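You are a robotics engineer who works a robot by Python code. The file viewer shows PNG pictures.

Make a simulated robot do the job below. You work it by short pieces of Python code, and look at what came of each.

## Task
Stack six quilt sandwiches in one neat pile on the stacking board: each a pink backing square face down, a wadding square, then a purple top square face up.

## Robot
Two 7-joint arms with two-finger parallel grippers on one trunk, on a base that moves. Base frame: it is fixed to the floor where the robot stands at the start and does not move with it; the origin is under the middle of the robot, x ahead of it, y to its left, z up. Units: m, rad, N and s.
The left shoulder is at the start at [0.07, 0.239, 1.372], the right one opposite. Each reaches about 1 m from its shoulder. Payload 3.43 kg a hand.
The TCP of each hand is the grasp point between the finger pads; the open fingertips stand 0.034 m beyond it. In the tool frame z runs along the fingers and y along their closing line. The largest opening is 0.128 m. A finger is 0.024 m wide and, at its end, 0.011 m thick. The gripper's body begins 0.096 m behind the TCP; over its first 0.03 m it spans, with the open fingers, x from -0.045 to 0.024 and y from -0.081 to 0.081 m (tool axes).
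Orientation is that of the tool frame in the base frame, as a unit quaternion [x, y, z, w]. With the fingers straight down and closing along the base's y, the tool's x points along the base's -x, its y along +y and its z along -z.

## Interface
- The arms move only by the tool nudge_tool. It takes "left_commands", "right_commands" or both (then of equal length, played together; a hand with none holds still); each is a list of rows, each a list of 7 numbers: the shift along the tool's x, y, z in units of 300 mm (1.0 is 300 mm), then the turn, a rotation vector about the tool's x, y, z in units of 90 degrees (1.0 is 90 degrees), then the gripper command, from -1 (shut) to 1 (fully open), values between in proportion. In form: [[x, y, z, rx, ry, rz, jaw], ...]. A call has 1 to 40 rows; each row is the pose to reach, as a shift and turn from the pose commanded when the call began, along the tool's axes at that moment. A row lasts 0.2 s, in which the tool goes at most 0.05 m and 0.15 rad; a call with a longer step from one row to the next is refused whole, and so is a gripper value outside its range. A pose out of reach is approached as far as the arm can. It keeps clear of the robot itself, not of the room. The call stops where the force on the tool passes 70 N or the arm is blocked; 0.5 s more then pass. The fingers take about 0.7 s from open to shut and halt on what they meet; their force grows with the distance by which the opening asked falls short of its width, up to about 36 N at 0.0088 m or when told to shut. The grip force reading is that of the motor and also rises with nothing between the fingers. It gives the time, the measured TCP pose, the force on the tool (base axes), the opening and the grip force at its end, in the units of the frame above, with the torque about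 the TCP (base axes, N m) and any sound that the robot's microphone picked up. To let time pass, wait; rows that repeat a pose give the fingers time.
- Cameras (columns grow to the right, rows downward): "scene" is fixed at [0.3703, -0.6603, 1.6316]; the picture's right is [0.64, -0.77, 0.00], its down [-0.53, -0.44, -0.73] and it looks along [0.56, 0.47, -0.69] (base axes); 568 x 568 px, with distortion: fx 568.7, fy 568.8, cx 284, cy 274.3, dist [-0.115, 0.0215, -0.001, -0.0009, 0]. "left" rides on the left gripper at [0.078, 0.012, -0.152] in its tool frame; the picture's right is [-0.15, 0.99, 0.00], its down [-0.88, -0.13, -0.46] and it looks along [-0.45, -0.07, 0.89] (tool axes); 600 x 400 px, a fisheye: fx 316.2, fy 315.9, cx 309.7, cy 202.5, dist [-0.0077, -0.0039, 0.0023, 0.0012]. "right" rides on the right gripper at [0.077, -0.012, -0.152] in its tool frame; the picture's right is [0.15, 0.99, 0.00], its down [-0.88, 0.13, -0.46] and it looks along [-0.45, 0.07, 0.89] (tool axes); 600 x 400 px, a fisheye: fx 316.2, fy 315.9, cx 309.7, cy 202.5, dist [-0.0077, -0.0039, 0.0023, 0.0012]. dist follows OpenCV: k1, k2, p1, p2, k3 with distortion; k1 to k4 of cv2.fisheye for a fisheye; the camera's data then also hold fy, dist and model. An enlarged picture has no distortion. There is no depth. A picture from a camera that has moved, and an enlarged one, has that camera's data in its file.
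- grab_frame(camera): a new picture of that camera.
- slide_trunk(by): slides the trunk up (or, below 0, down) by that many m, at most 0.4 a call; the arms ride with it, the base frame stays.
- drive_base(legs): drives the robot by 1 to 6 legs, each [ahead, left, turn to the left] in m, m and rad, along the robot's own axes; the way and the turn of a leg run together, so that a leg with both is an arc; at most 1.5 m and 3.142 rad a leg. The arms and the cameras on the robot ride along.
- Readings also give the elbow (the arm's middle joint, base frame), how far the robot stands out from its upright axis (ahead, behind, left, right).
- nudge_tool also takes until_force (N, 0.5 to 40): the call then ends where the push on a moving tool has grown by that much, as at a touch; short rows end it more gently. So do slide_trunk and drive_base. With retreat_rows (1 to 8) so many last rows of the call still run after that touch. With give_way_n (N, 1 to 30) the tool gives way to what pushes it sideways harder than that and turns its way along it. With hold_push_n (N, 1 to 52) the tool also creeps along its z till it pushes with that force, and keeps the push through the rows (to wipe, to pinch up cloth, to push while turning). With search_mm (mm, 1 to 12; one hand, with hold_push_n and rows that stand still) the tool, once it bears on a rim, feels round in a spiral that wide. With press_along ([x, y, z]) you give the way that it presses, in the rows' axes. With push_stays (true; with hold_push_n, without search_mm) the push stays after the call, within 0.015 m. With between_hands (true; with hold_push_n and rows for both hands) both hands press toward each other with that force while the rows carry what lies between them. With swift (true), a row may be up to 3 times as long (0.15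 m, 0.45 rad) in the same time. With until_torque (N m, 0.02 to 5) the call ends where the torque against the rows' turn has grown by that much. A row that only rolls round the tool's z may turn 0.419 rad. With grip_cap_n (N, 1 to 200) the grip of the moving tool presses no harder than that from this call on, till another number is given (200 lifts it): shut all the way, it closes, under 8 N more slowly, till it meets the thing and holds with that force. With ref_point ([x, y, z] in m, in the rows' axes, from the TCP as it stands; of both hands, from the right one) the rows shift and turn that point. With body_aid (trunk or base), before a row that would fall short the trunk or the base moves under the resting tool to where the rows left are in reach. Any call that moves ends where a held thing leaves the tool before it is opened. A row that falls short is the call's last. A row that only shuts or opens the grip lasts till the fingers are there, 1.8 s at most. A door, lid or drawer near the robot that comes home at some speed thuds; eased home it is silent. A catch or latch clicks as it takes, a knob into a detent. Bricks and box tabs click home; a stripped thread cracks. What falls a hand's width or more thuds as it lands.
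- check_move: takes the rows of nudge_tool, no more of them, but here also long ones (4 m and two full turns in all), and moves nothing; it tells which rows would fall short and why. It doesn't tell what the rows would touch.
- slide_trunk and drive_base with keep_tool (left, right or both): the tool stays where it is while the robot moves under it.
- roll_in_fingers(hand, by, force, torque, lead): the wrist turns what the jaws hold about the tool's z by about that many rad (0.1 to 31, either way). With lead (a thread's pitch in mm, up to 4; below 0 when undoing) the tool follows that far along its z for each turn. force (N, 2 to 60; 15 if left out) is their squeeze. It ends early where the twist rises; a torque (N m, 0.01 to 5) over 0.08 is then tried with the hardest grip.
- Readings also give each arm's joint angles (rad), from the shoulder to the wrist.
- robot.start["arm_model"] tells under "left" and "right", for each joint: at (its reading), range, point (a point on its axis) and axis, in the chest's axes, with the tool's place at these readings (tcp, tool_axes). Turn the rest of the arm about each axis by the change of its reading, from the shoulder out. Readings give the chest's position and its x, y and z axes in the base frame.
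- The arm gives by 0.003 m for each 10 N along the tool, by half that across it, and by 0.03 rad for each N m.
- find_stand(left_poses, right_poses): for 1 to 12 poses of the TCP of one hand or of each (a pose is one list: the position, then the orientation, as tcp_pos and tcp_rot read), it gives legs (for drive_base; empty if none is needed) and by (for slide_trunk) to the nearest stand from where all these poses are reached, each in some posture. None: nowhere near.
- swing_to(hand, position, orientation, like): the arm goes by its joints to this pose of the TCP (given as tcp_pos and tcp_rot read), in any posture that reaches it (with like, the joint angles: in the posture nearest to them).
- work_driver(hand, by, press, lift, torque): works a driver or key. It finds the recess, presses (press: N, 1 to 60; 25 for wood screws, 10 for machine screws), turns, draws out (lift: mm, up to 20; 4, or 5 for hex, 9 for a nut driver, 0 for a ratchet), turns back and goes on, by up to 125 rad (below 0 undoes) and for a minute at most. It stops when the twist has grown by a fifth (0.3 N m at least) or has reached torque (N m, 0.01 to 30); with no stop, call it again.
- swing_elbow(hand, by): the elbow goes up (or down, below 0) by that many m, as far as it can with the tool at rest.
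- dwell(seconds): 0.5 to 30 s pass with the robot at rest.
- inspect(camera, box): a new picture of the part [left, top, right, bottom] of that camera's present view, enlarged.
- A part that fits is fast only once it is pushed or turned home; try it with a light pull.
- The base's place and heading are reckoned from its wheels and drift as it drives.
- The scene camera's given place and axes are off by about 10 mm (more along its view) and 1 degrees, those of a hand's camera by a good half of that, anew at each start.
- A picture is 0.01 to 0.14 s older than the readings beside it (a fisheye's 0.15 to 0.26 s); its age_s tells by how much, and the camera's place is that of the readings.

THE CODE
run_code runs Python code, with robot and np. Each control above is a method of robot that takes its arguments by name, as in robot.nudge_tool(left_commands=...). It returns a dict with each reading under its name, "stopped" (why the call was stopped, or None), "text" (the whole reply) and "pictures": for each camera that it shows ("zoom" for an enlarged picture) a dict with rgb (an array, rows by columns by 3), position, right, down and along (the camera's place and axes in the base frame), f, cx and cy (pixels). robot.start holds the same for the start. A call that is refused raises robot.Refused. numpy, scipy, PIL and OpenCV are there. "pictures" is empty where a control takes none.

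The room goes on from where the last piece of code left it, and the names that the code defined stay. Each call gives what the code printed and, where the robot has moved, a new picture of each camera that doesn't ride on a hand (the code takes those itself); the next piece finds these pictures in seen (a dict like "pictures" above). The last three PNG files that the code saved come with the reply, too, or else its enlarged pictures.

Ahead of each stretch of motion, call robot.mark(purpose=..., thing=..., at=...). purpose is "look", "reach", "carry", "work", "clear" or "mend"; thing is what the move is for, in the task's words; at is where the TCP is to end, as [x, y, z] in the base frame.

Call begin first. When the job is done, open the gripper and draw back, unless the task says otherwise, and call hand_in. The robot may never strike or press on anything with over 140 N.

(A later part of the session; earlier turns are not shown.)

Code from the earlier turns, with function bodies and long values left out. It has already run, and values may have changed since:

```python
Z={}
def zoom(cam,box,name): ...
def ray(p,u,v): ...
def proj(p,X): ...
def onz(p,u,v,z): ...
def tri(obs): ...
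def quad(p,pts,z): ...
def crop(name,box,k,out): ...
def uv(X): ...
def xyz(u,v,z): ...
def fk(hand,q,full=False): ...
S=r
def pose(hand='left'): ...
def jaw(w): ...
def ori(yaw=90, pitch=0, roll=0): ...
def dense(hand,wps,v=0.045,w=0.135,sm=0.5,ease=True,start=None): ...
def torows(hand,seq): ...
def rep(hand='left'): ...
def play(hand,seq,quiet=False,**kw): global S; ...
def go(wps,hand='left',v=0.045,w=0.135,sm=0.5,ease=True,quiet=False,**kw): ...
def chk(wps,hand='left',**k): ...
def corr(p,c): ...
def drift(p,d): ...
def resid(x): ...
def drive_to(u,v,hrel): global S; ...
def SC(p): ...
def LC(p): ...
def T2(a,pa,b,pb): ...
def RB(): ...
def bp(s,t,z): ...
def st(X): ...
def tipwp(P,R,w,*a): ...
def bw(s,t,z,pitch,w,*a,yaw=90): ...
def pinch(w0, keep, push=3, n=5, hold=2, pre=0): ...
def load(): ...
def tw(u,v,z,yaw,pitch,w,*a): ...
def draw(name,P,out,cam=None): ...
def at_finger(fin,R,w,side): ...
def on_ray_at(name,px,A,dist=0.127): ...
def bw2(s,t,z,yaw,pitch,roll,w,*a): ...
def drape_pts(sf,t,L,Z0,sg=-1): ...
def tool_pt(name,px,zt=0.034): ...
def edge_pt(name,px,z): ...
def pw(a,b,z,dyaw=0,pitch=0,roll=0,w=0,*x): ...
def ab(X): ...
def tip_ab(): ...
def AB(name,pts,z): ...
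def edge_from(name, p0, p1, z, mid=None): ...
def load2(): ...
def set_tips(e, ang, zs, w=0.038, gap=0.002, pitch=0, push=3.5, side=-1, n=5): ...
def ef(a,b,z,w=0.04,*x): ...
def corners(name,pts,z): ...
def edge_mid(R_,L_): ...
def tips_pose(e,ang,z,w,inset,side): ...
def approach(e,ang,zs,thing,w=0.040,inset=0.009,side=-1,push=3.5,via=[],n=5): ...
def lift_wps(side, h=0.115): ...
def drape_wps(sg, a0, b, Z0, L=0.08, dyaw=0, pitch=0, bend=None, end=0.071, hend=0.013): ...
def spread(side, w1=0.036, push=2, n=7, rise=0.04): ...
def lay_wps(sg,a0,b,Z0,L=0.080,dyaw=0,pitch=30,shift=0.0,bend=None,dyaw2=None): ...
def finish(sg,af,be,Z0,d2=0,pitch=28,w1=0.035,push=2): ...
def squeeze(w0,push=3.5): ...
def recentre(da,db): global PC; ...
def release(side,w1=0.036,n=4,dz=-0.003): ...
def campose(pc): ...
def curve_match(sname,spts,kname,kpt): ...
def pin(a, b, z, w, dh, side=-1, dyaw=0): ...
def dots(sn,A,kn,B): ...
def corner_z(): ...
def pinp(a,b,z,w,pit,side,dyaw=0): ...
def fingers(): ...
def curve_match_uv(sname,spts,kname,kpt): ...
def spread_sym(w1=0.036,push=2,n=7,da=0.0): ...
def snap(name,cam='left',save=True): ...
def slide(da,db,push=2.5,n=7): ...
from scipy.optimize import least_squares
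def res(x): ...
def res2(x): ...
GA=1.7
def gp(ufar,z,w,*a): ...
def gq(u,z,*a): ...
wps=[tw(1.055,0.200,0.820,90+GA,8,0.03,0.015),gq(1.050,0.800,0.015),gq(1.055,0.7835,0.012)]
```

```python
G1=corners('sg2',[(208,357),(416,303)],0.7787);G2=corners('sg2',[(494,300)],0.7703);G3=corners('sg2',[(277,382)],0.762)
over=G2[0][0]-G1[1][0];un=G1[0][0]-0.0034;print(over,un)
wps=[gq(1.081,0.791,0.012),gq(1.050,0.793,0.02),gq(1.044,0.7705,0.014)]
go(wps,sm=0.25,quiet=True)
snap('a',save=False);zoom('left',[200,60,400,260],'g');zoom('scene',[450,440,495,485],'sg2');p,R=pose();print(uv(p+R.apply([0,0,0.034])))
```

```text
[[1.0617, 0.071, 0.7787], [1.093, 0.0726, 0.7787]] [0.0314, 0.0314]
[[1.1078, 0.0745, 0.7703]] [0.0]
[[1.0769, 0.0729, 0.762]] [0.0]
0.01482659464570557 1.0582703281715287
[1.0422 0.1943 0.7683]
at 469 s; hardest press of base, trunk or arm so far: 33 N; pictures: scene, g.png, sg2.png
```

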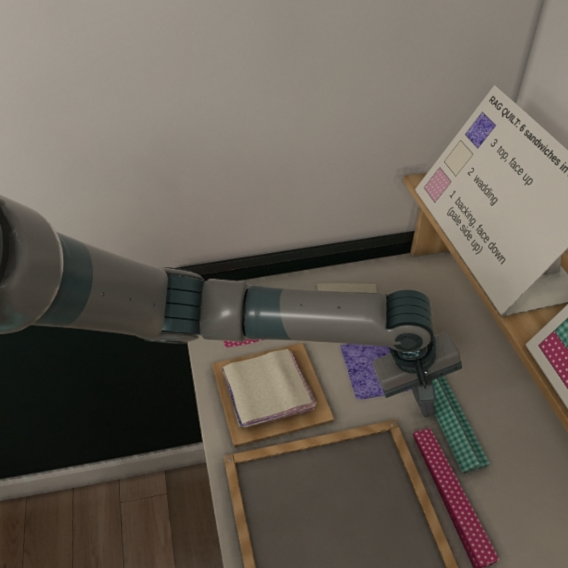

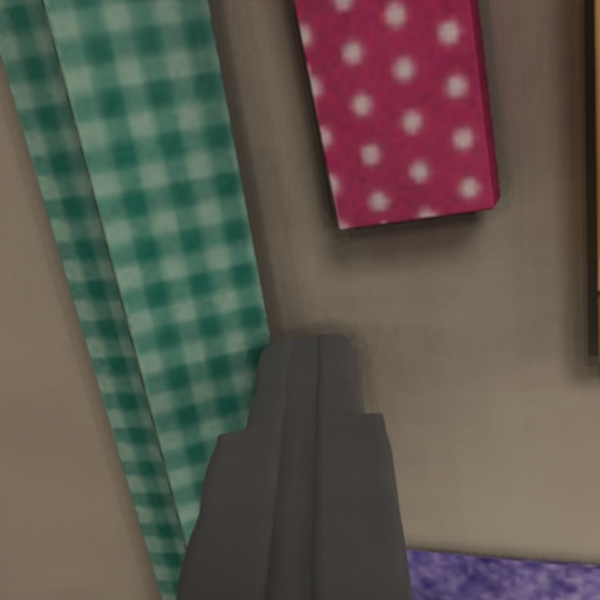

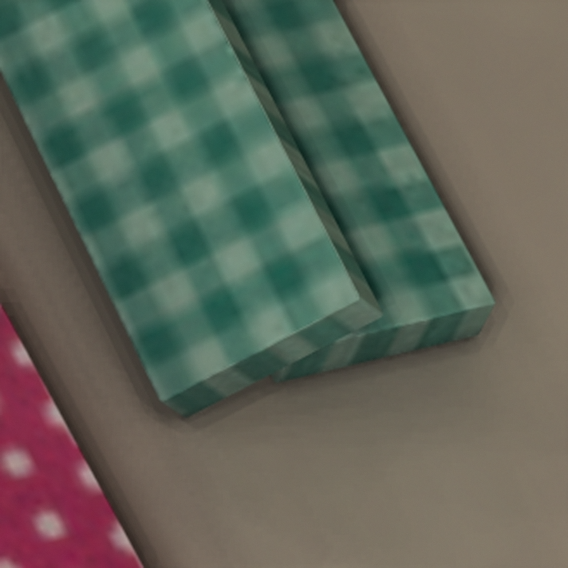

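```python
def res3(x):
    ut,vt,phi=x;Wd,T,zb=0.0313,0.0083,0.762;c,s_=np.cos(phi),np.sin(phi);r=[]
    for px,q in [((185,417),(ut,vt,zb)),((160,400),(ut-T*s_,vt,zb+T*c)),((381,316),(ut+Wd*c,vt,zb+Wd*s_)),((362,290),(ut+Wd*c-T*s_,vt,zb+Wd*s_+T*c))]:
        r+=list(uv(onz(SC(Z['sg2']),*px,q[2]))[:2]-np.array(q[:2]))
    return np.array(r)*1000
sol=least_squares(res3,[1.062,0.07,0.6],x_scale=[.01,.01,.3]);print(sol.x,np.degrees(sol.x[2]),sol.fun.round(1))
corners('sg2',[(277,382),(480,334)],0.762)
snap('a');zoom('left',[120,0,400,280],'g')
for n,pts,z in [('near-top',[(209,0),(270,338)],0.7688),('far-top',[(45,0),(190,560)],0.786),('low far',[(0,40),(168,598)],0.7703)]:
    pass
```

```text
[1.0621 0.071  0.6605] 37.84225813207804 [ 0.1 -0.4 -0.  -0.2 -0.6 -0.3  0.6  0.9]
[[1.0769, 0.0729, 0.762], [1.1077, 0.0738, 0.762]] [0.0308, 0.0308]
at 469 s; hardest press of base, trunk or arm so far: 33 N; pictures: a.png, g.png
```

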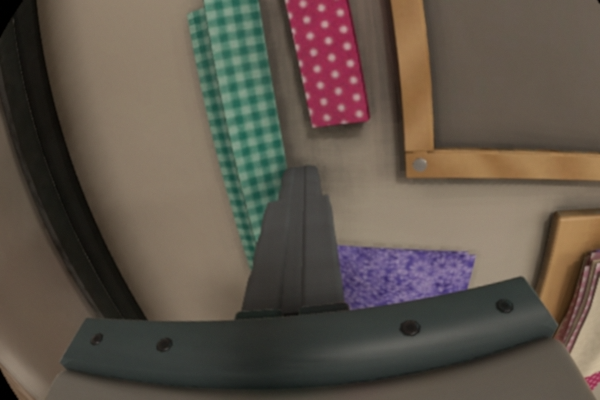

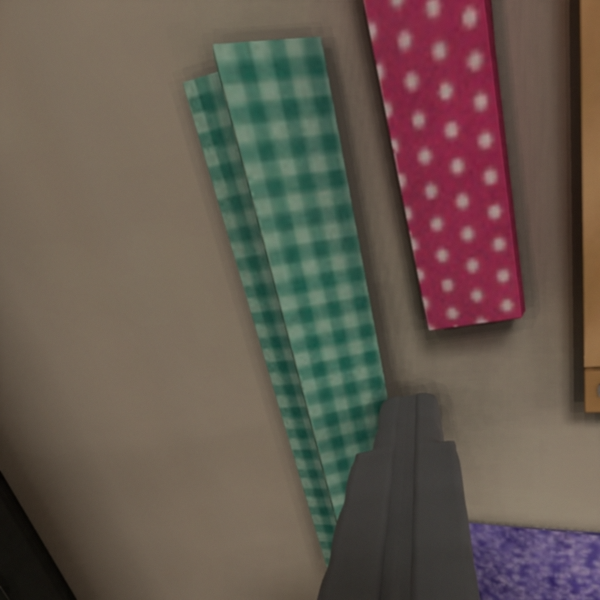

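```python
corners('g',[(387,398),(322,38)],0.769)
def gn(un,zn,w,pit,*a):
    R=ori(90+GA,pit);return at_finger(xyz(un,0.192,zn),R,w,+1)+tuple(a)
wps=[gn(1.040,0.787,0.002,19,0.015),gn(1.041,0.790,0.044,22,0.008),gn(1.0485,0.772,0.044,22,0.012)]
robot.mark(purpose='mend',thing='green fabric strip',at=list(gn(1.0485,0.7655,0.044,22)[0]))
go(wps,sm=0.25,quiet=True)
play('left',[gn(1.0485,0.7685,0.044,22),gn(1.0485,0.7655,0.044,22)],until_force=3)
p,R=pose();w=S['left_width'];print([uv(p+R.apply([0,s_*w/2,0.034])).round(4) for s_ in (1,-1)])
snap('a',save=False);zoom('left',[170,40,430,300],'g');zoom('scene',[450,440,495,485],'sg2')
```

```text
[[1.0538, 0.1875, 0.769], [1.0557, 0.0732, 0.769]] [0.1143, 0.1143]
left t 472.0 stop None tcp [1.0534 0.1898 0.8046] z-axis [ 0.3757  0.0025 -0.9268] y [-0.9263 -0.0291 -0.3756] F [0.3391 0.3808 0.7   ] w 0.0441 g 0.1 elbow [0.6315 0.2694 1.0391] q [0.199, 0.628, -0.108, 1.452, 0.522, -1.239, 1.902] []
[array([1.0458, 0.1892, 0.7648]), array([1.0866, 0.1905, 0.7814])]
at 472 s; hardest press of base, trunk or arm so far: 33 N; pictures: scene, g.png, sg2.png
```

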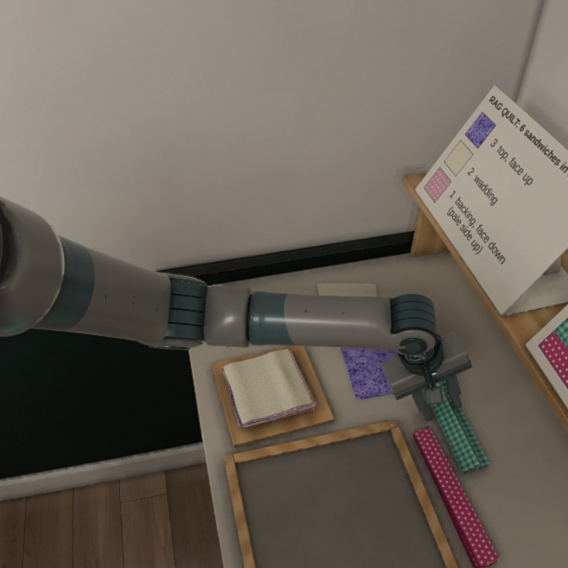

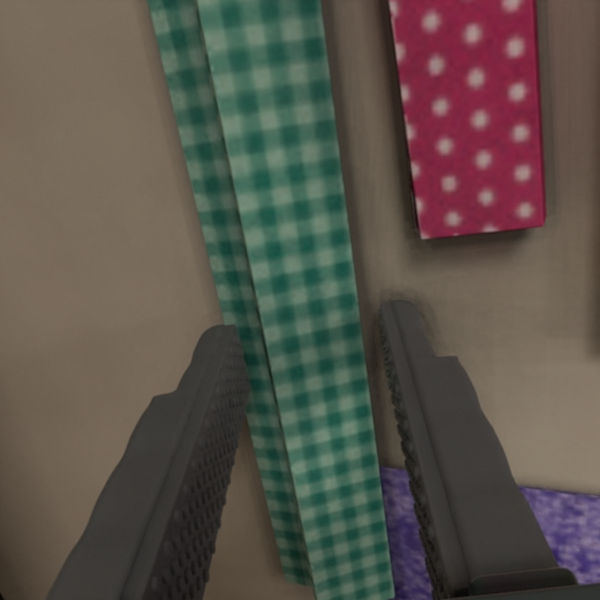

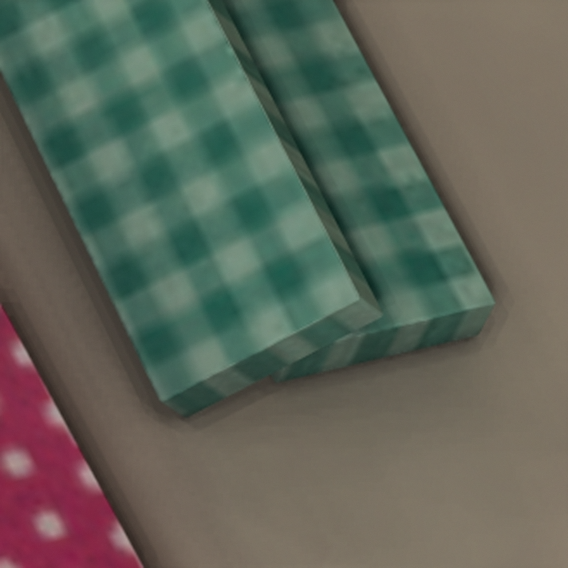

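```python
def gn(un,zn,w,pit,*a,wc=None):
    R=ori(90+GA,pit);q=at_finger(xyz(un,0.190,zn),R,w,+1);return (q[0],q[1],w if wc is None else wc)+tuple(a)
play('left',[gn(1.050,0.765,0.038,22),gn(1.0545,0.765,0.031,22,wc=0.031),gn(1.0548,0.765,0.031,22,wc=0.026)])
p,R=pose();w=S['left_width'];print([uv(p+R.apply([0,s_*w/2,0.034])).round(4) for s_ in (1,-1)])
snap('a',save=False);zoom('left',[170,40,430,300],'g');zoom('scene',[450,440,495,485],'sg2')
```

```text
left t 473.2 stop None tcp [1.0557 0.1912 0.8026] z-axis [ 0.3731  0.001  -0.9278] y [-0.9275 -0.0267 -0.373 ] F [-1.6597 -0.1238  4.4   ] w 0.0311 g 21.9 elbow [0.636  0.265  1.0365] q [0.209, 0.625, -0.112, 1.436, 0.522, -1.237, 1.895] []
[array([1.054 , 0.1909, 0.7653]), array([1.0828, 0.1917, 0.7769])]
at 473 s; hardest press of base, trunk or arm so far: 33 N; pictures: scene, g.png, sg2.png
```

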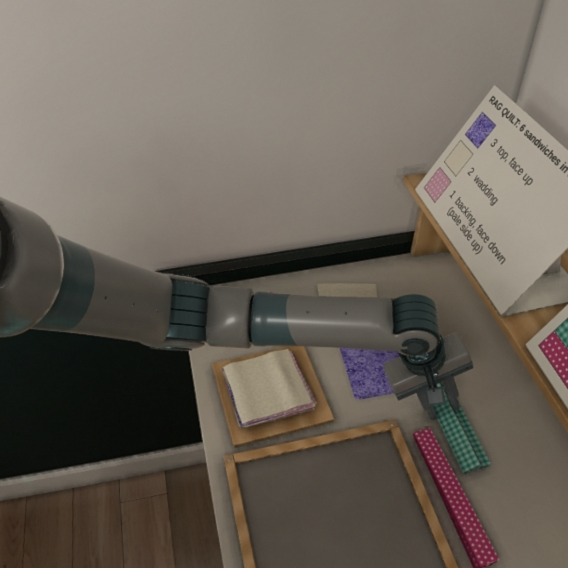

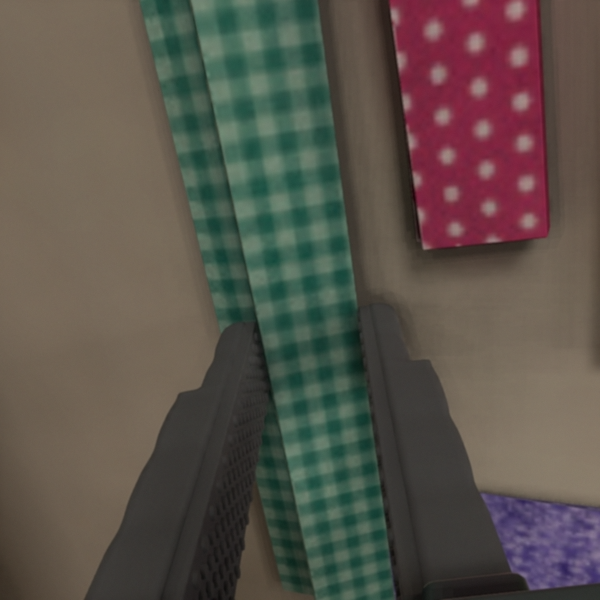

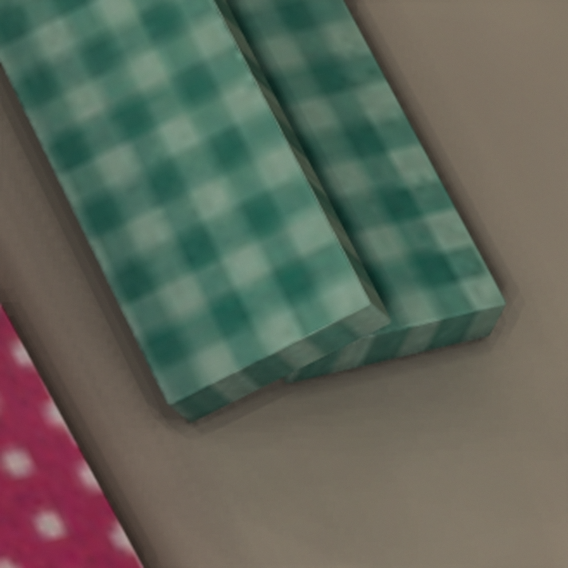

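```python
wps=[gn(1.055,0.777,0.031,21,0.012,wc=0.026),gn(1.074,0.7785,0.031,17,0.012,wc=0.026)]
go(wps,sm=0.25,quiet=True)
snap('a',save=False);zoom('scene',[450,440,495,485],'sg2');zoom('left',[170,40,430,300],'g')
p,R=pose();w=S['left_width'];print([uv(p+R.apply([0,s_*w/2,0.034])).round(4) for s_ in (1,-1)],w,S['left_force'])
```

```text
[array([1.0772, 0.1903, 0.7768]), array([1.1069, 0.1912, 0.786 ])] 0.0311 [-0.2, -0.5, 0.1]
at 475 s; hardest press of base, trunk or arm so far: 33 N; pictures: scene, sg2.png, g.png
```

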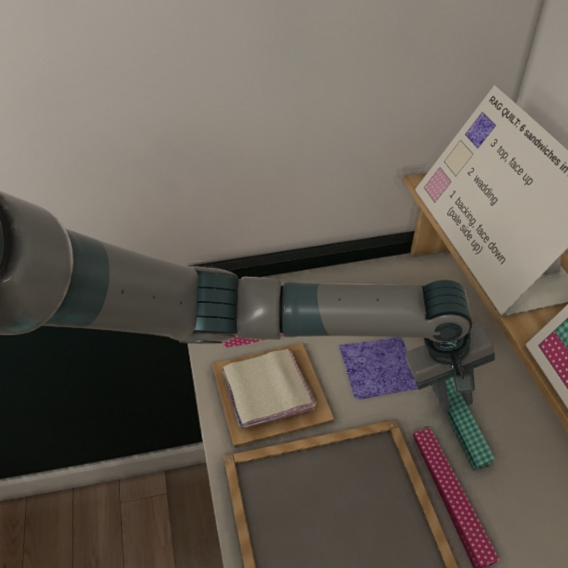

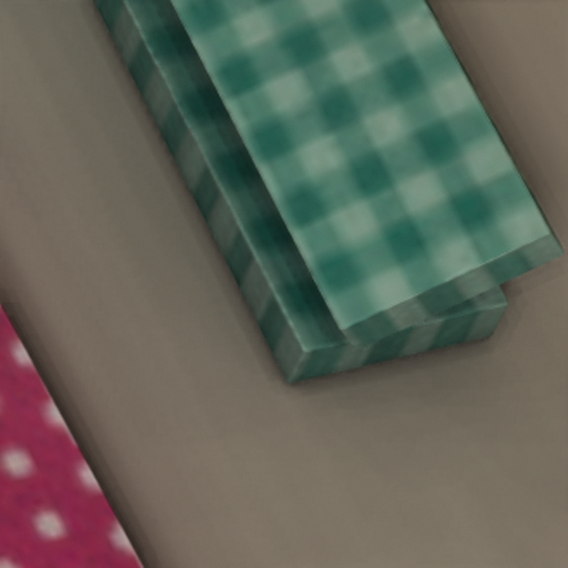

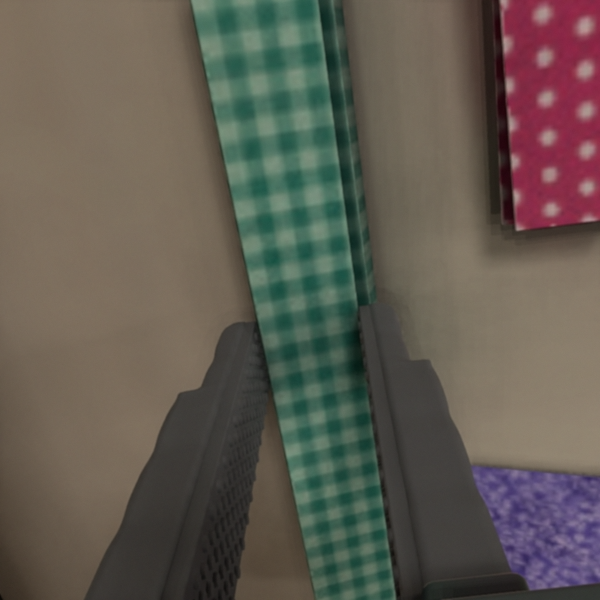

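```python
corners('sg2',[(357,345)],0.774);corners('sg2',[(303,350)],0.7703)
play('left',[gn(1.0728,0.7755,0.031,17,wc=0.026),gn(1.0728,0.7725,0.031,17,wc=0.026),gn(1.0728,0.7705,0.031,17,wc=0.026)],until_force=2.5)
p,R=pose();w=S['left_width'];print([uv(p+R.apply([0,s_*w/2,0.034])).round(4) for s_ in (1,-1)],w,S['left_force'])
snap('a',save=False);zoom('scene',[450,440,495,485],'sg2')
```

```text
[[1.0845, 0.0706, 0.774]] [0.0]
[[1.0787, 0.073, 0.7703]] [0.0]
left t 475.9 stop stopped in row 3 (left hand): the force on the tool changed by as much as was asked; the commanded pose now lies on the row's line, as far along as the tool got tcp [1.0771 0.1897 0.8128] z-axis [ 0.2929 -0.0022 -0.9561] y [-0.9557 -0.0315 -0.2927] F [ 0.3414 -0.6192  0.2   ] w 0.0311 g 21.7 elbow [0.6728 0.2568 1.0544] q [0.326, 0.63, -0.159, 1.333, 0.571, -1.319, 1.862] []
[array([1.0722, 0.1892, 0.7757]), array([1.1019, 0.1901, 0.7848])] 0.0311 [-0.1, -0.7, 0.2]
at 476 s; hardest press of base, trunk or arm so far: 33 N; pictures: scene, sg2.png
```

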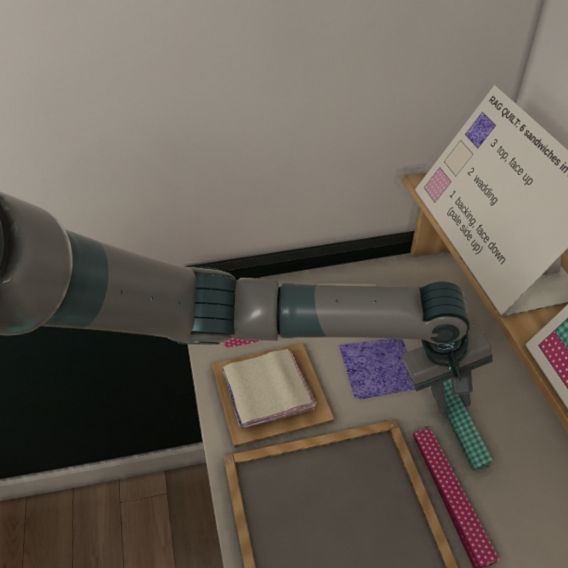

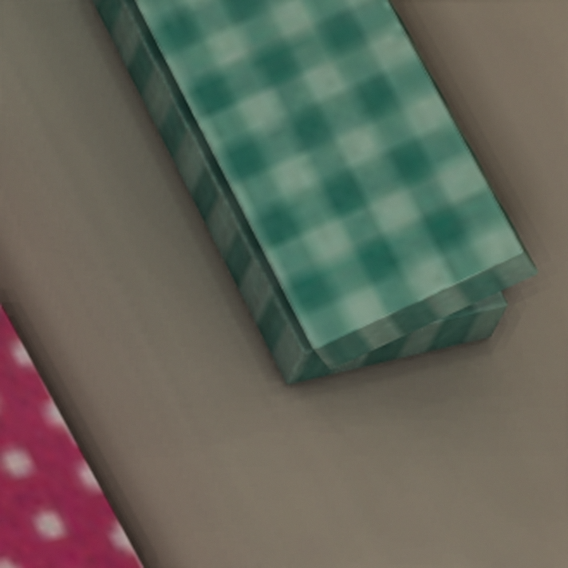

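```python
p,R=pose();zax=R.apply([0,0,1])
robot.mark(purpose='clear',thing='green fabric strip',at=list(tw(1.02,0.26,0.83,91,8,0.04)[0]))
wps=[(p+[0,0,0.0005],R,0.042,0.0005),(p-zax*0.028,R,0.042,0.018),tw(1.02,0.26,0.83,91,8,0.040,0.03)]
go(wps,sm=0.25,quiet=True)
snap('a',save=False);zoom('scene',[400,345,500,485],'sg');zoom('left',[150,120,430,400],'p');zoom('scene',[330,320,450,440],'sp5')
```

```text
at 478 s; hardest press of base, trunk or arm so far: 33 N; pictures: scene, sg.png, p.png, sp5.png
```

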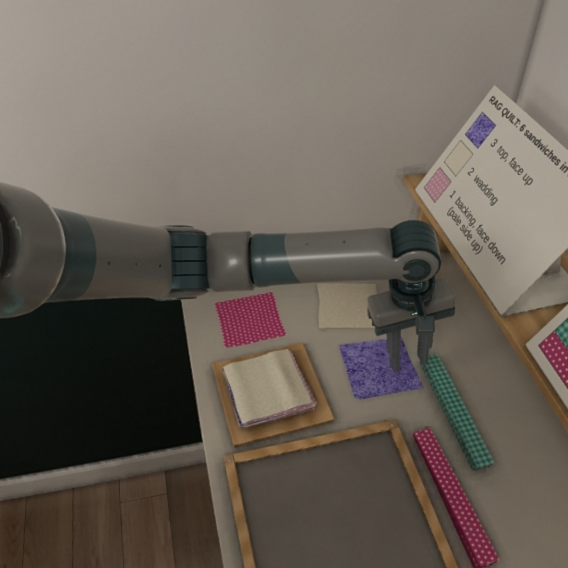

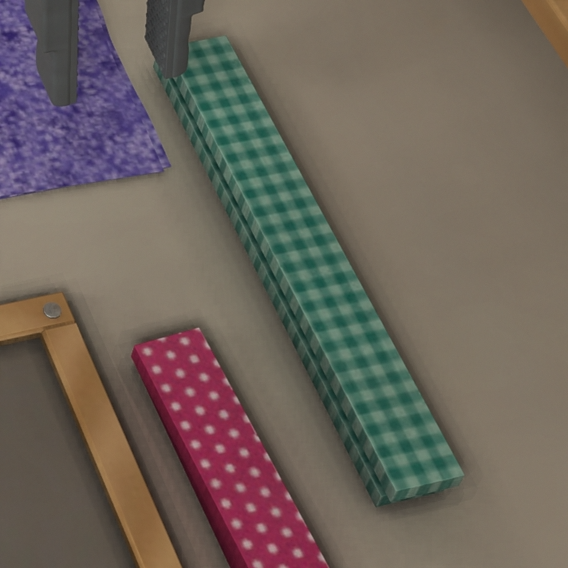

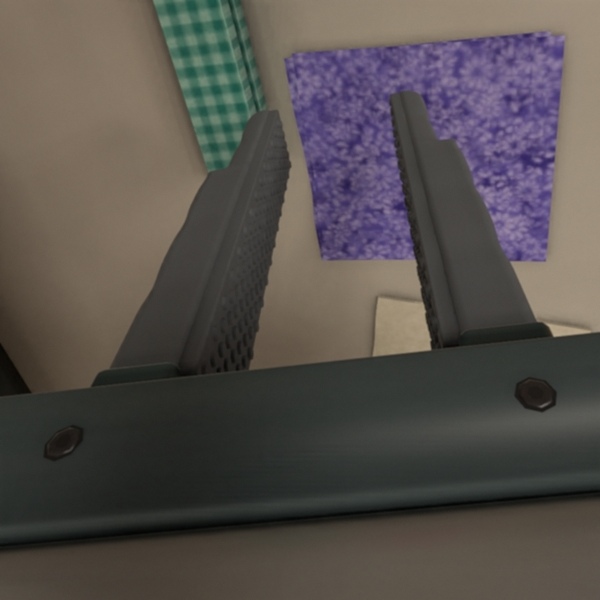

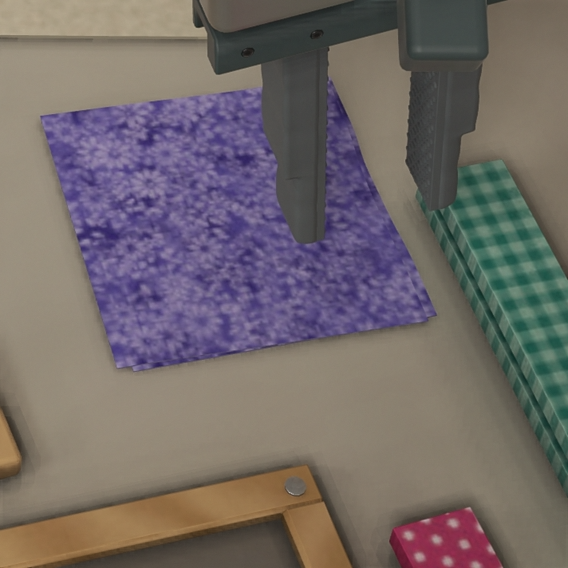

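```python
corners('sp5',[(117,367),(41,116),(135,371),(426,321),(436,315),(331,81)],0.764)
corners('p',[(565,34),(549,32),(547,261),(322,260),(285,58),(294,53)],0.764)
corners('sg',[(227,36),(464,476),(390,492)],0.7787)
zoom('scene',[395,360,435,400],'s1');zoom('left',[275,135,325,250],'d1')
```

```text
[[0.9259, 0.2502, 0.764], [0.9306, 0.3772, 0.764], [0.9323, 0.2471, 0.764], [1.0518, 0.2464, 0.764], [1.0568, 0.2483, 0.764], [1.0578, 0.371, 0.764]] [0.1788, 0.127, 0.1301, 0.1196, 0.0053, 0.1226]
[[0.925, 0.2526, 0.764], [0.932, 0.251, 0.764], [0.9284, 0.3813, 0.764], [1.0578, 0.3771, 0.764], [1.0565, 0.2516, 0.764], [1.0515, 0.2495, 0.764]] [0.1265, 0.0071, 0.1303, 0.1295, 0.1256, 0.0054]
[[1.1062, 0.3055, 0.7787], [1.1117, 0.0702, 0.7787], [1.0786, 0.0698, 0.7787]] [0.2373, 0.2354, 0.0331]
at 478 s; hardest press of base, trunk or arm so far: 33 N; pictures: s1.png, d1.png
```

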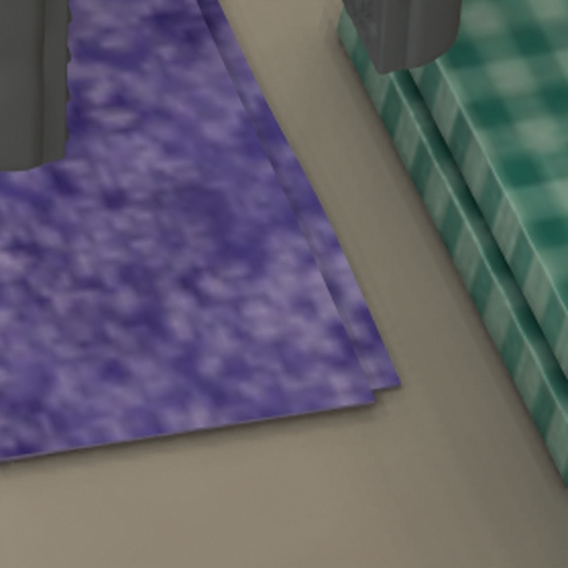

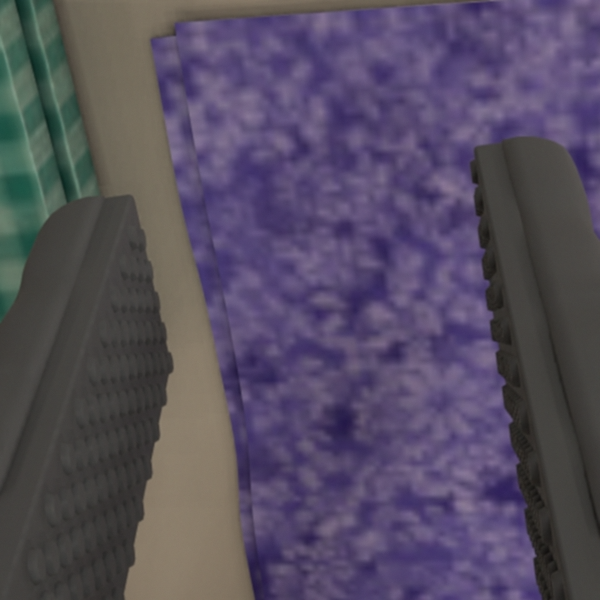

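```python
M_=corners('d1',[(176,22),(236,400),(255,560)],0.764)
e=np.array([M_[1][0],0.311]);ang=-1.8;print(e)
approach(e,ang,0.763,'purple top square 5',w=0.040,inset=0.010,side=-1,push=3.5)
snap('a',save=False);zoom('left',[170,40,450,320],'d');zoom('scene',[340,320,440,420],'sp')
```

```text
[[1.0523, 0.2494, 0.764], [1.0543, 0.3197, 0.764], [1.0565, 0.3548, 0.764]] [0.1055, 0.0703, 0.0353]
[1.0543 0.311 ]
every row is in reach
left t 480.7 stop None tcp [1.0242 0.3098 0.7957] z-axis [-0.0018  0.0009 -1.    ] y [-0.9996  0.0299  0.0018] F [-1.4224  1.0568  4.3   ] w 0.0396 g 0.1 elbow [0.6865 0.293  1.089 ] q [0.379, 0.75, -0.143, 1.052, 0.75, -1.471, 1.559] []
Fz -4.3 load y -0.0119 tip [1.0241 0.3099 0.7617]
at 481 s; hardest press of base, trunk or arm so far: 33 N; pictures: scene, d.png, sp.png
```

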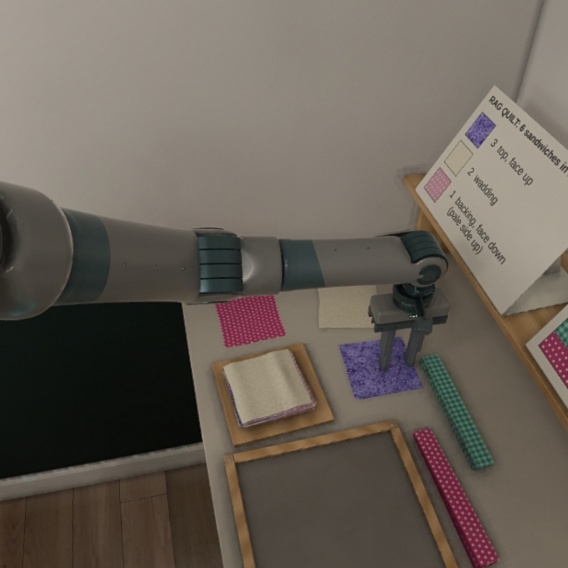

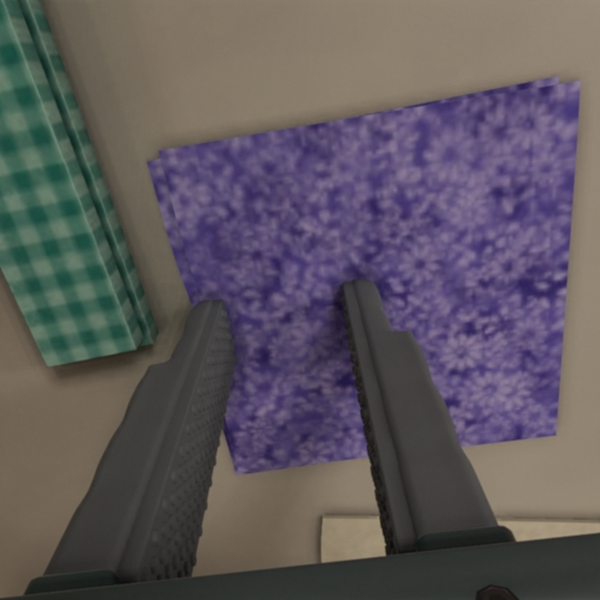

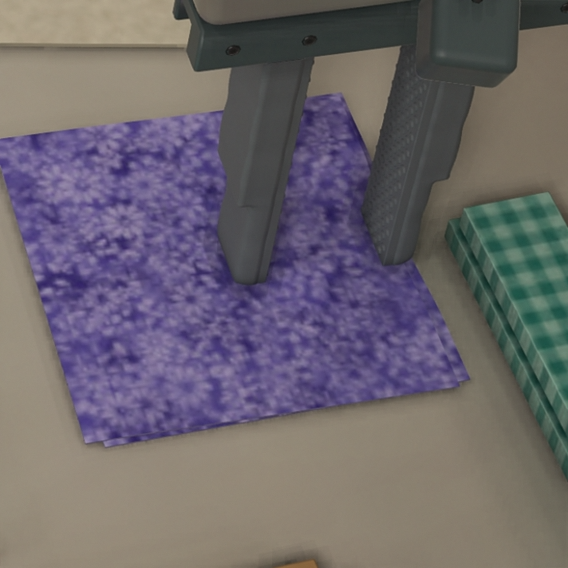

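```python
squeeze(0.040,3.5);print(S['left_width'])
snap('a',save=False);zoom('left',[170,40,450,320],'d');zoom('scene',[370,340,430,400],'sp')
```

```text
left t 482.7 stop None tcp [1.0243 0.3098 0.7957] z-axis [-0.0045  0.0001 -1.    ] y [-0.9995  0.0299  0.0045] F [-0.3206  0.2593  3.6   ] w 0.0024 g 36.0 elbow [0.6868 0.2948 1.0887] q [0.377, 0.75, -0.143, 1.054, 0.752, -1.473, 1.559] []
Fz -3.6 load y -0.0011 tip [1.0241 0.3098 0.7617]
0.0024
at 483 s; hardest press of base, trunk or arm so far: 33 N; pictures: scene, d.png, sp.png
```

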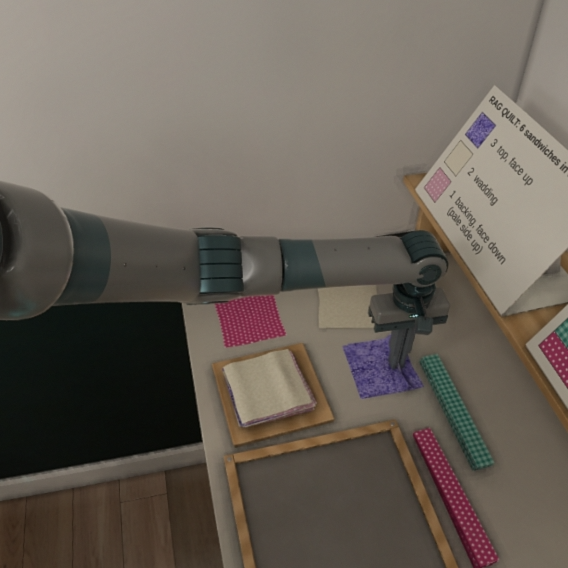

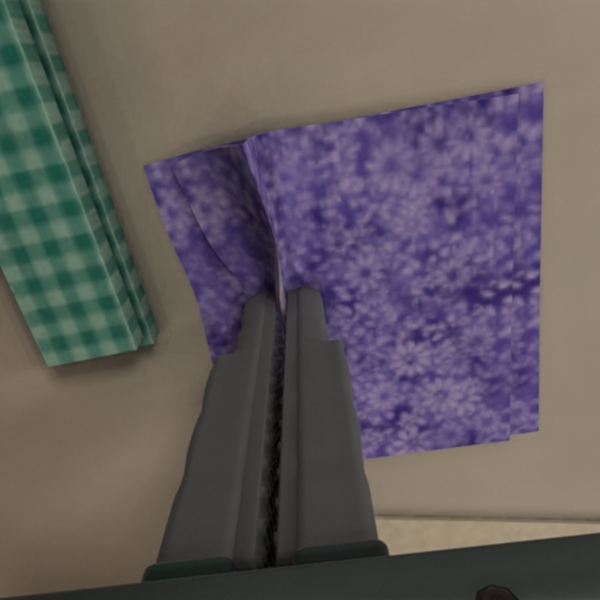

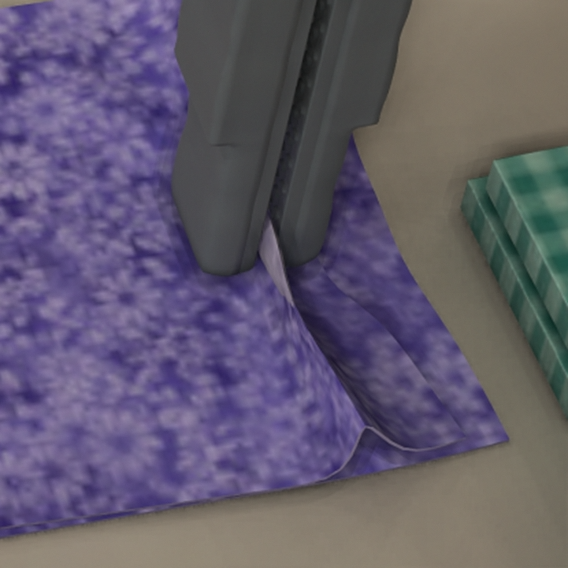

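```python
Z0=0.7985
wps=lift_wps(-1,0.135)+[pw(-0.056,0,Z0+0.10,0)]
robot.mark(purpose='carry',thing='purple top square 5',at=list(pw(0.018,0,Z0,0)[0]))
chk(wps,v=0.038);go(wps,v=0.038)
snap('a',save=False);zoom('scene',[200,330,300,430],'sh');zoom('left',[250,50,370,170],'h');zoom('scene',[330,320,450,440],'sp');print(tip_ab())
```

```text
every row is in reach
left t 486.3 stop None tcp [0.7187 0.2832 0.9316] z-axis [ 0.0016  0.0037 -1.    ] y [-0.9948 -0.1014 -0.002 ] F [ 0.6204 -0.1586 -0.7   ] w 0.0024 g 35.9 elbow [0.4059 0.4116 1.1429] q [-0.709, 0.831, 0.548, 2.271, 0.963, -1.696, 2.149] []
[-0.0566  0.0002  0.8976]
at 487 s; hardest press of base, trunk or arm so far: 33 N; pictures: scene, sh.png, h.png, sp.png
```

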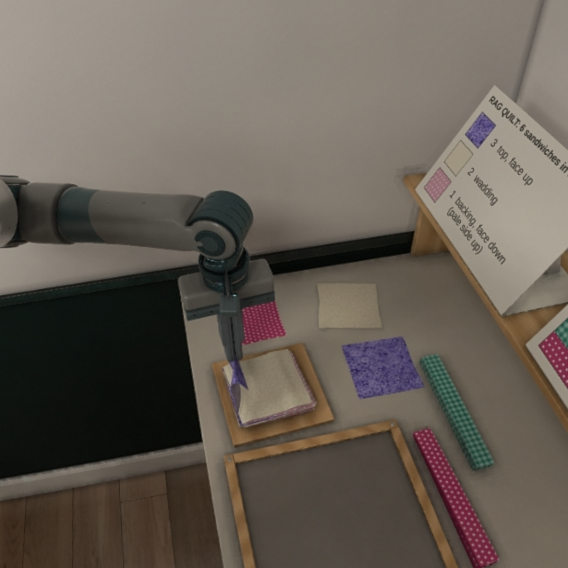

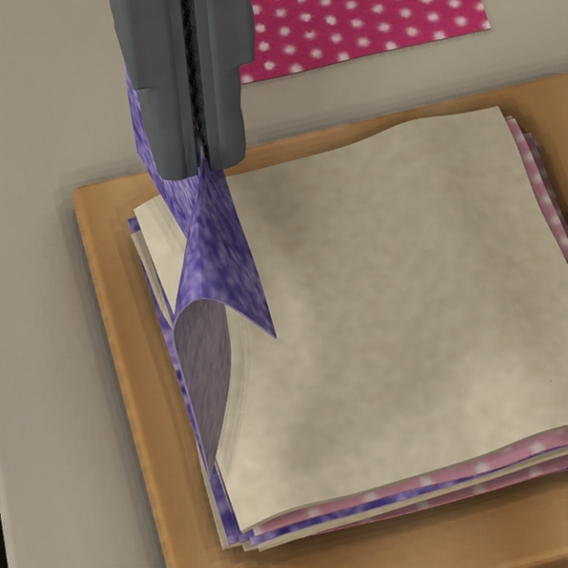

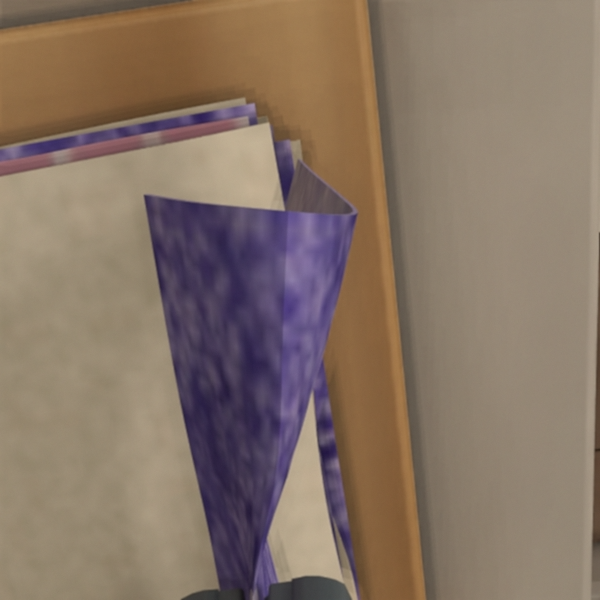

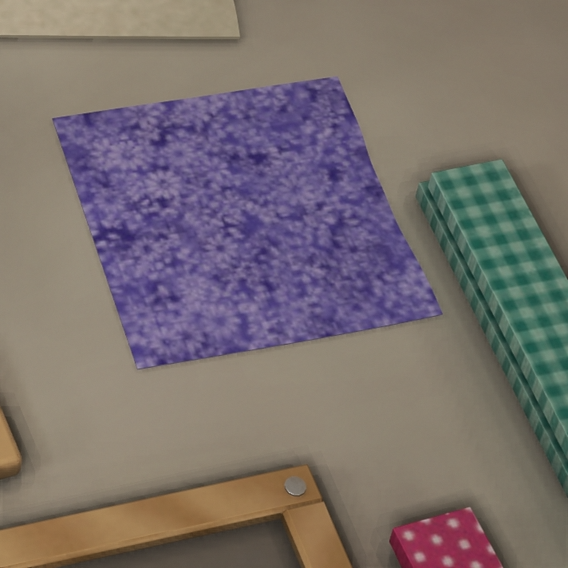

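```python
print(ab(st(T2('sh',(209,478),'h',(299,159)))))
AB('sh',[(228,380),(229,330),(187,235),(160,192)],0.817)
w1,w2=lay_wps(+1,-0.0605,-0.002,Z0,L=0.080,dyaw=4,dyaw2=2,pitch=28,shift=0.0)
go(w1,sm=0.35)
snap('a',save=False);zoom('scene',[205,320,335,450],'sd');zoom('left',[170,0,490,320],'d');print(tip_ab())
```

```text
[0.7114 0.2237 0.8213] [0.0012, 0.0012]
[-0.0703 -0.0583  0.8213]
sh [[-0.0573, -0.0241, 0.817], [-0.0525, -0.0067, 0.817], [-0.0561, 0.0319, 0.817], [-0.0602, 0.0508, 0.817]]
left t 489.2 stop None tcp [0.7699 0.2883 0.847 ] z-axis [ 0.4689  0.0488 -0.8819] y [-0.872  -0.1335 -0.471 ] F [-0.6794 -0.2615 -0.9   ] w 0.0024 g 36.1 elbow [0.3239 0.3351 1.0854] q [-0.716, 0.545, 0.447, 2.149, 0.51, -1.11, 2.004] []
[ 0.0108 -0.0005  0.817 ]
at 489 s; hardest press of base, trunk or arm so far: 33 N; pictures: scene, sd.png, d.png
```

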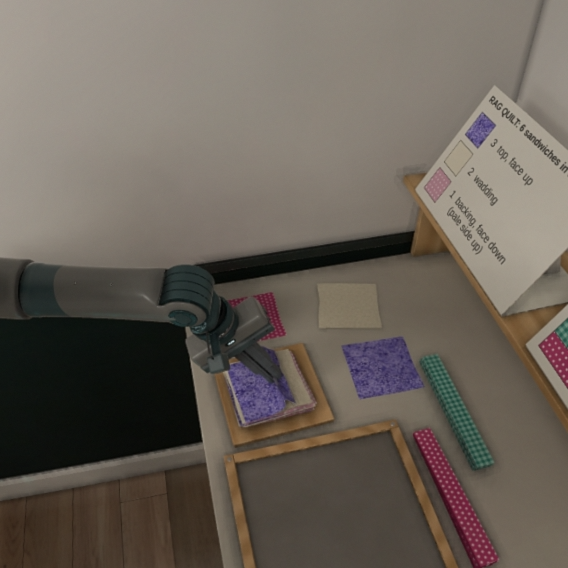

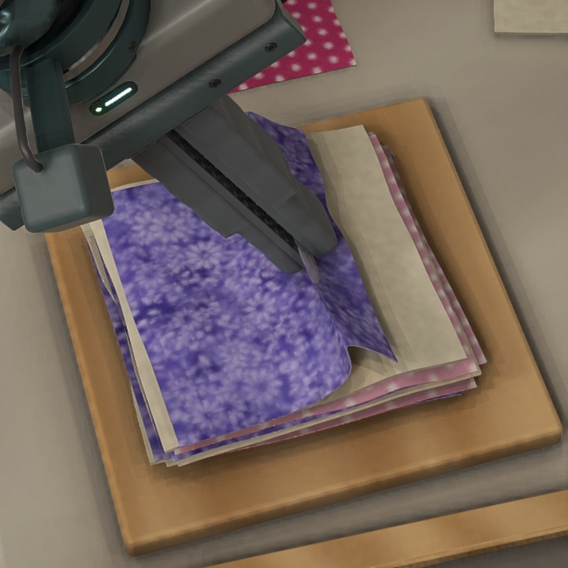

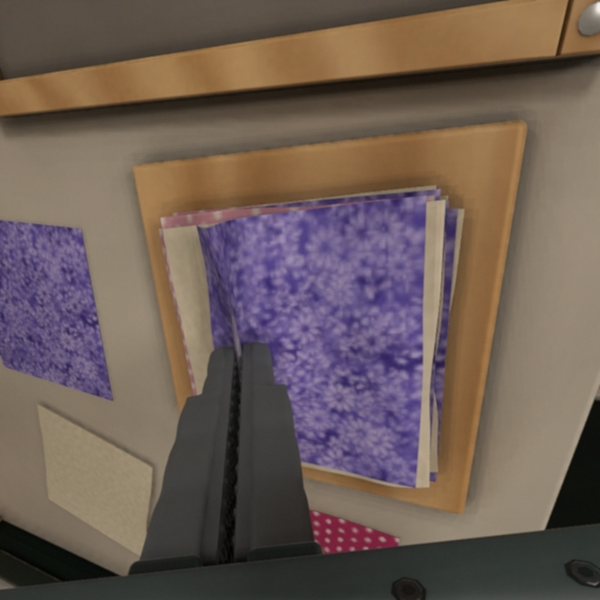

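```python
AB('sd',[(180,448)],0.799);AB('d',[(427,198),(415,488)],0.799)
finish(+1,0.0175,-0.001,0.797,d2=2)
```

```text
sd [[-0.0586, -0.065, 0.799]]
d [[-0.0601, -0.0637, 0.799], [-0.0629, 0.0632, 0.799]]
Fz -2.3 load y -0.0163 tip [0.7929 0.2916 0.7949]
[0.018  0.0003 0.7949]
at 493 s; hardest press of base, trunk or arm so far: 33 N; pictures: scene, sfa.png
```

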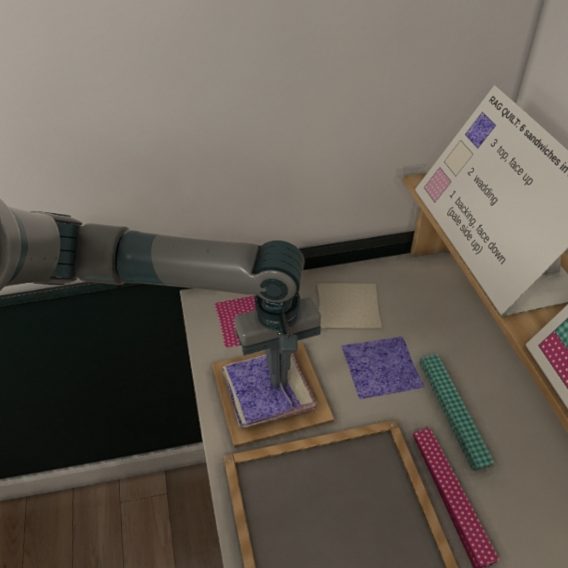

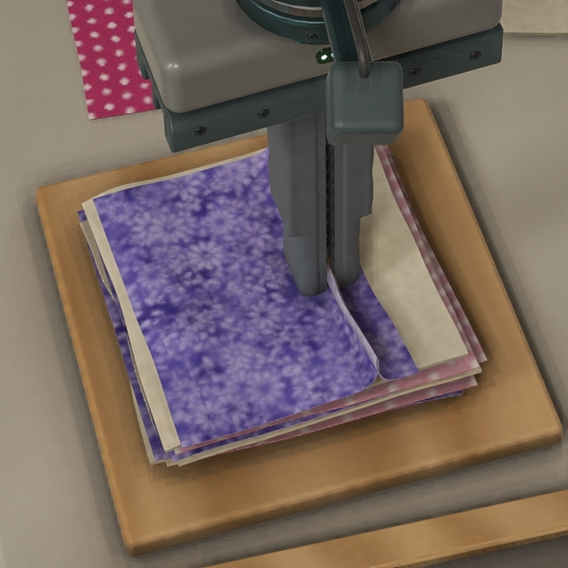

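```python
spread(+1,0.038)
p,R=pose()
robot.mark(purpose='clear',thing='purple top square 5',at=list(p+[0,0,0.035]))
go([(p+[0,0,0.035],R,0.040,0.025)],sm=0.3,quiet=True)
snap('a',save=False);zoom('scene',[205,320,335,450],'sd');zoom('scene',[200,270,300,370],'sk');zoom('left',[280,230,440,390],'k')
```

```text
Fz -1.4 load y 0.0079 tip [0.8103 0.2922 0.7951]
at 496 s; hardest press of base, trunk or arm so far: 33 N; pictures: scene, sd.png, sk.png, k.png
```

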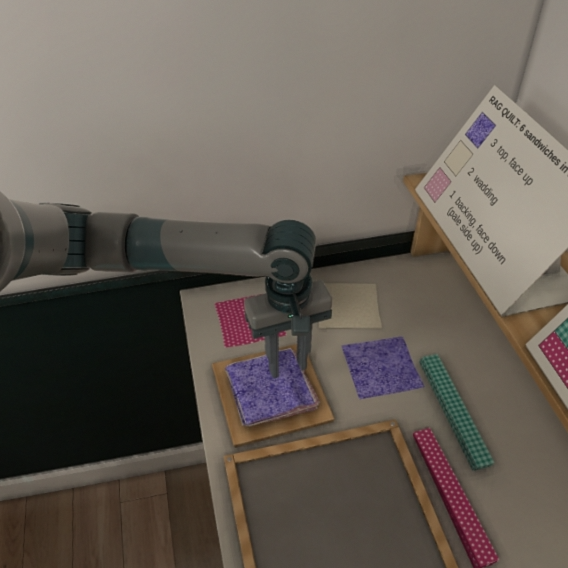

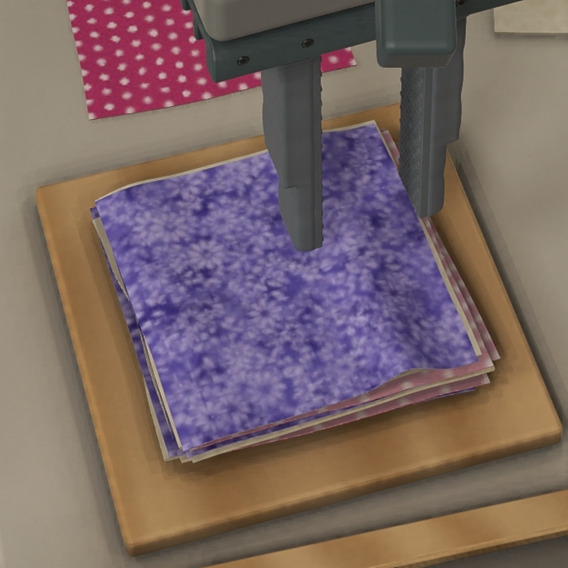

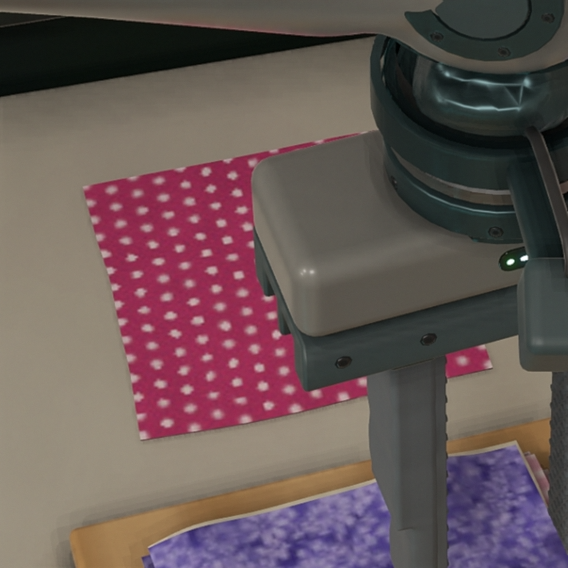

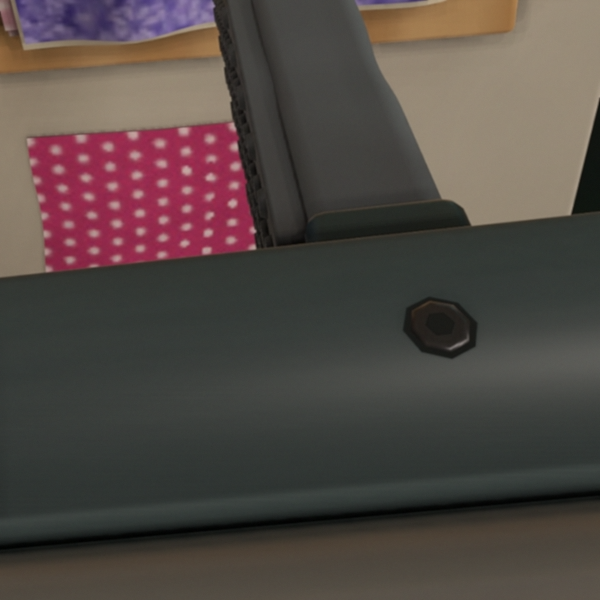

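```python
P5=AB('sd',[(183,448),(96,203),(374,126),(476,360)],0.799);print(P5.mean(0))
AB('sd',[(192,462),(494,372)],0.793);AB('sd',[(91,209),(166,461)],0.783);AB('sd',[(499,357)],0.790)
K=corners('sk',[(140,439),(82,187),(492,369)],0.763)
e,ang=edge_mid(K[2],K[2]+(K[1]-K[0]));print(e,ang)
corners('k',[(27,138),(46,270)],0.763)
approach(e[:2],ang,0.7618,'pink backing square 6',w=0.040,inset=0.0135,side=-1,push=3.5)
snap('a',save=False);zoom('left',[170,40,450,320],'d');zoom('scene',[200,270,300,370],'sk');zoom('scene',[205,320,335,450],'sd')
```

```text
sd [[-0.0575, -0.0654, 0.799], [-0.0621, 0.0591, 0.799], [0.0623, 0.0627, 0.799], [0.0639, -0.0624, 0.799]]
[ 0.0016 -0.0015  0.799 ]
sd [[-0.0551, -0.0687, 0.793], [0.0704, -0.0661, 0.793]]
sd [[-0.0632, 0.0688, 0.783], [-0.0635, -0.0592, 0.783]]
sd [[0.0755, -0.0583, 0.79]]
[[0.7106, 0.4166, 0.763], [0.7045, 0.5397, 0.763], [0.8357, 0.4232, 0.763]] [0.1253, 0.1233, 0.1755]
[0.8327 0.4848 0.763 ] 2.851608324600608
[[0.8369, 0.4258, 0.763], [0.8326, 0.4886, 0.763]] [0.0629, 0.0629]
every row is in reach
left t 499.5 stop None tcp [0.797  0.4818 0.7952] z-axis [-0.0035 -0.0028 -1.    ] y [-0.9989 -0.047   0.0036] F [-0.36   -0.0208  4.6   ] w 0.0394 g 0.1 elbow [0.479  0.4065 1.1268] q [-0.442, 0.897, 0.396, 1.367, 1.0, -1.335, 1.464] []
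Fz -4.6 load y -0.0014 tip [0.7969 0.4817 0.7612]
at 500 s; hardest press of base, trunk or arm so far: 33 N; pictures: scene, d.png, sk.png, sd.png
```

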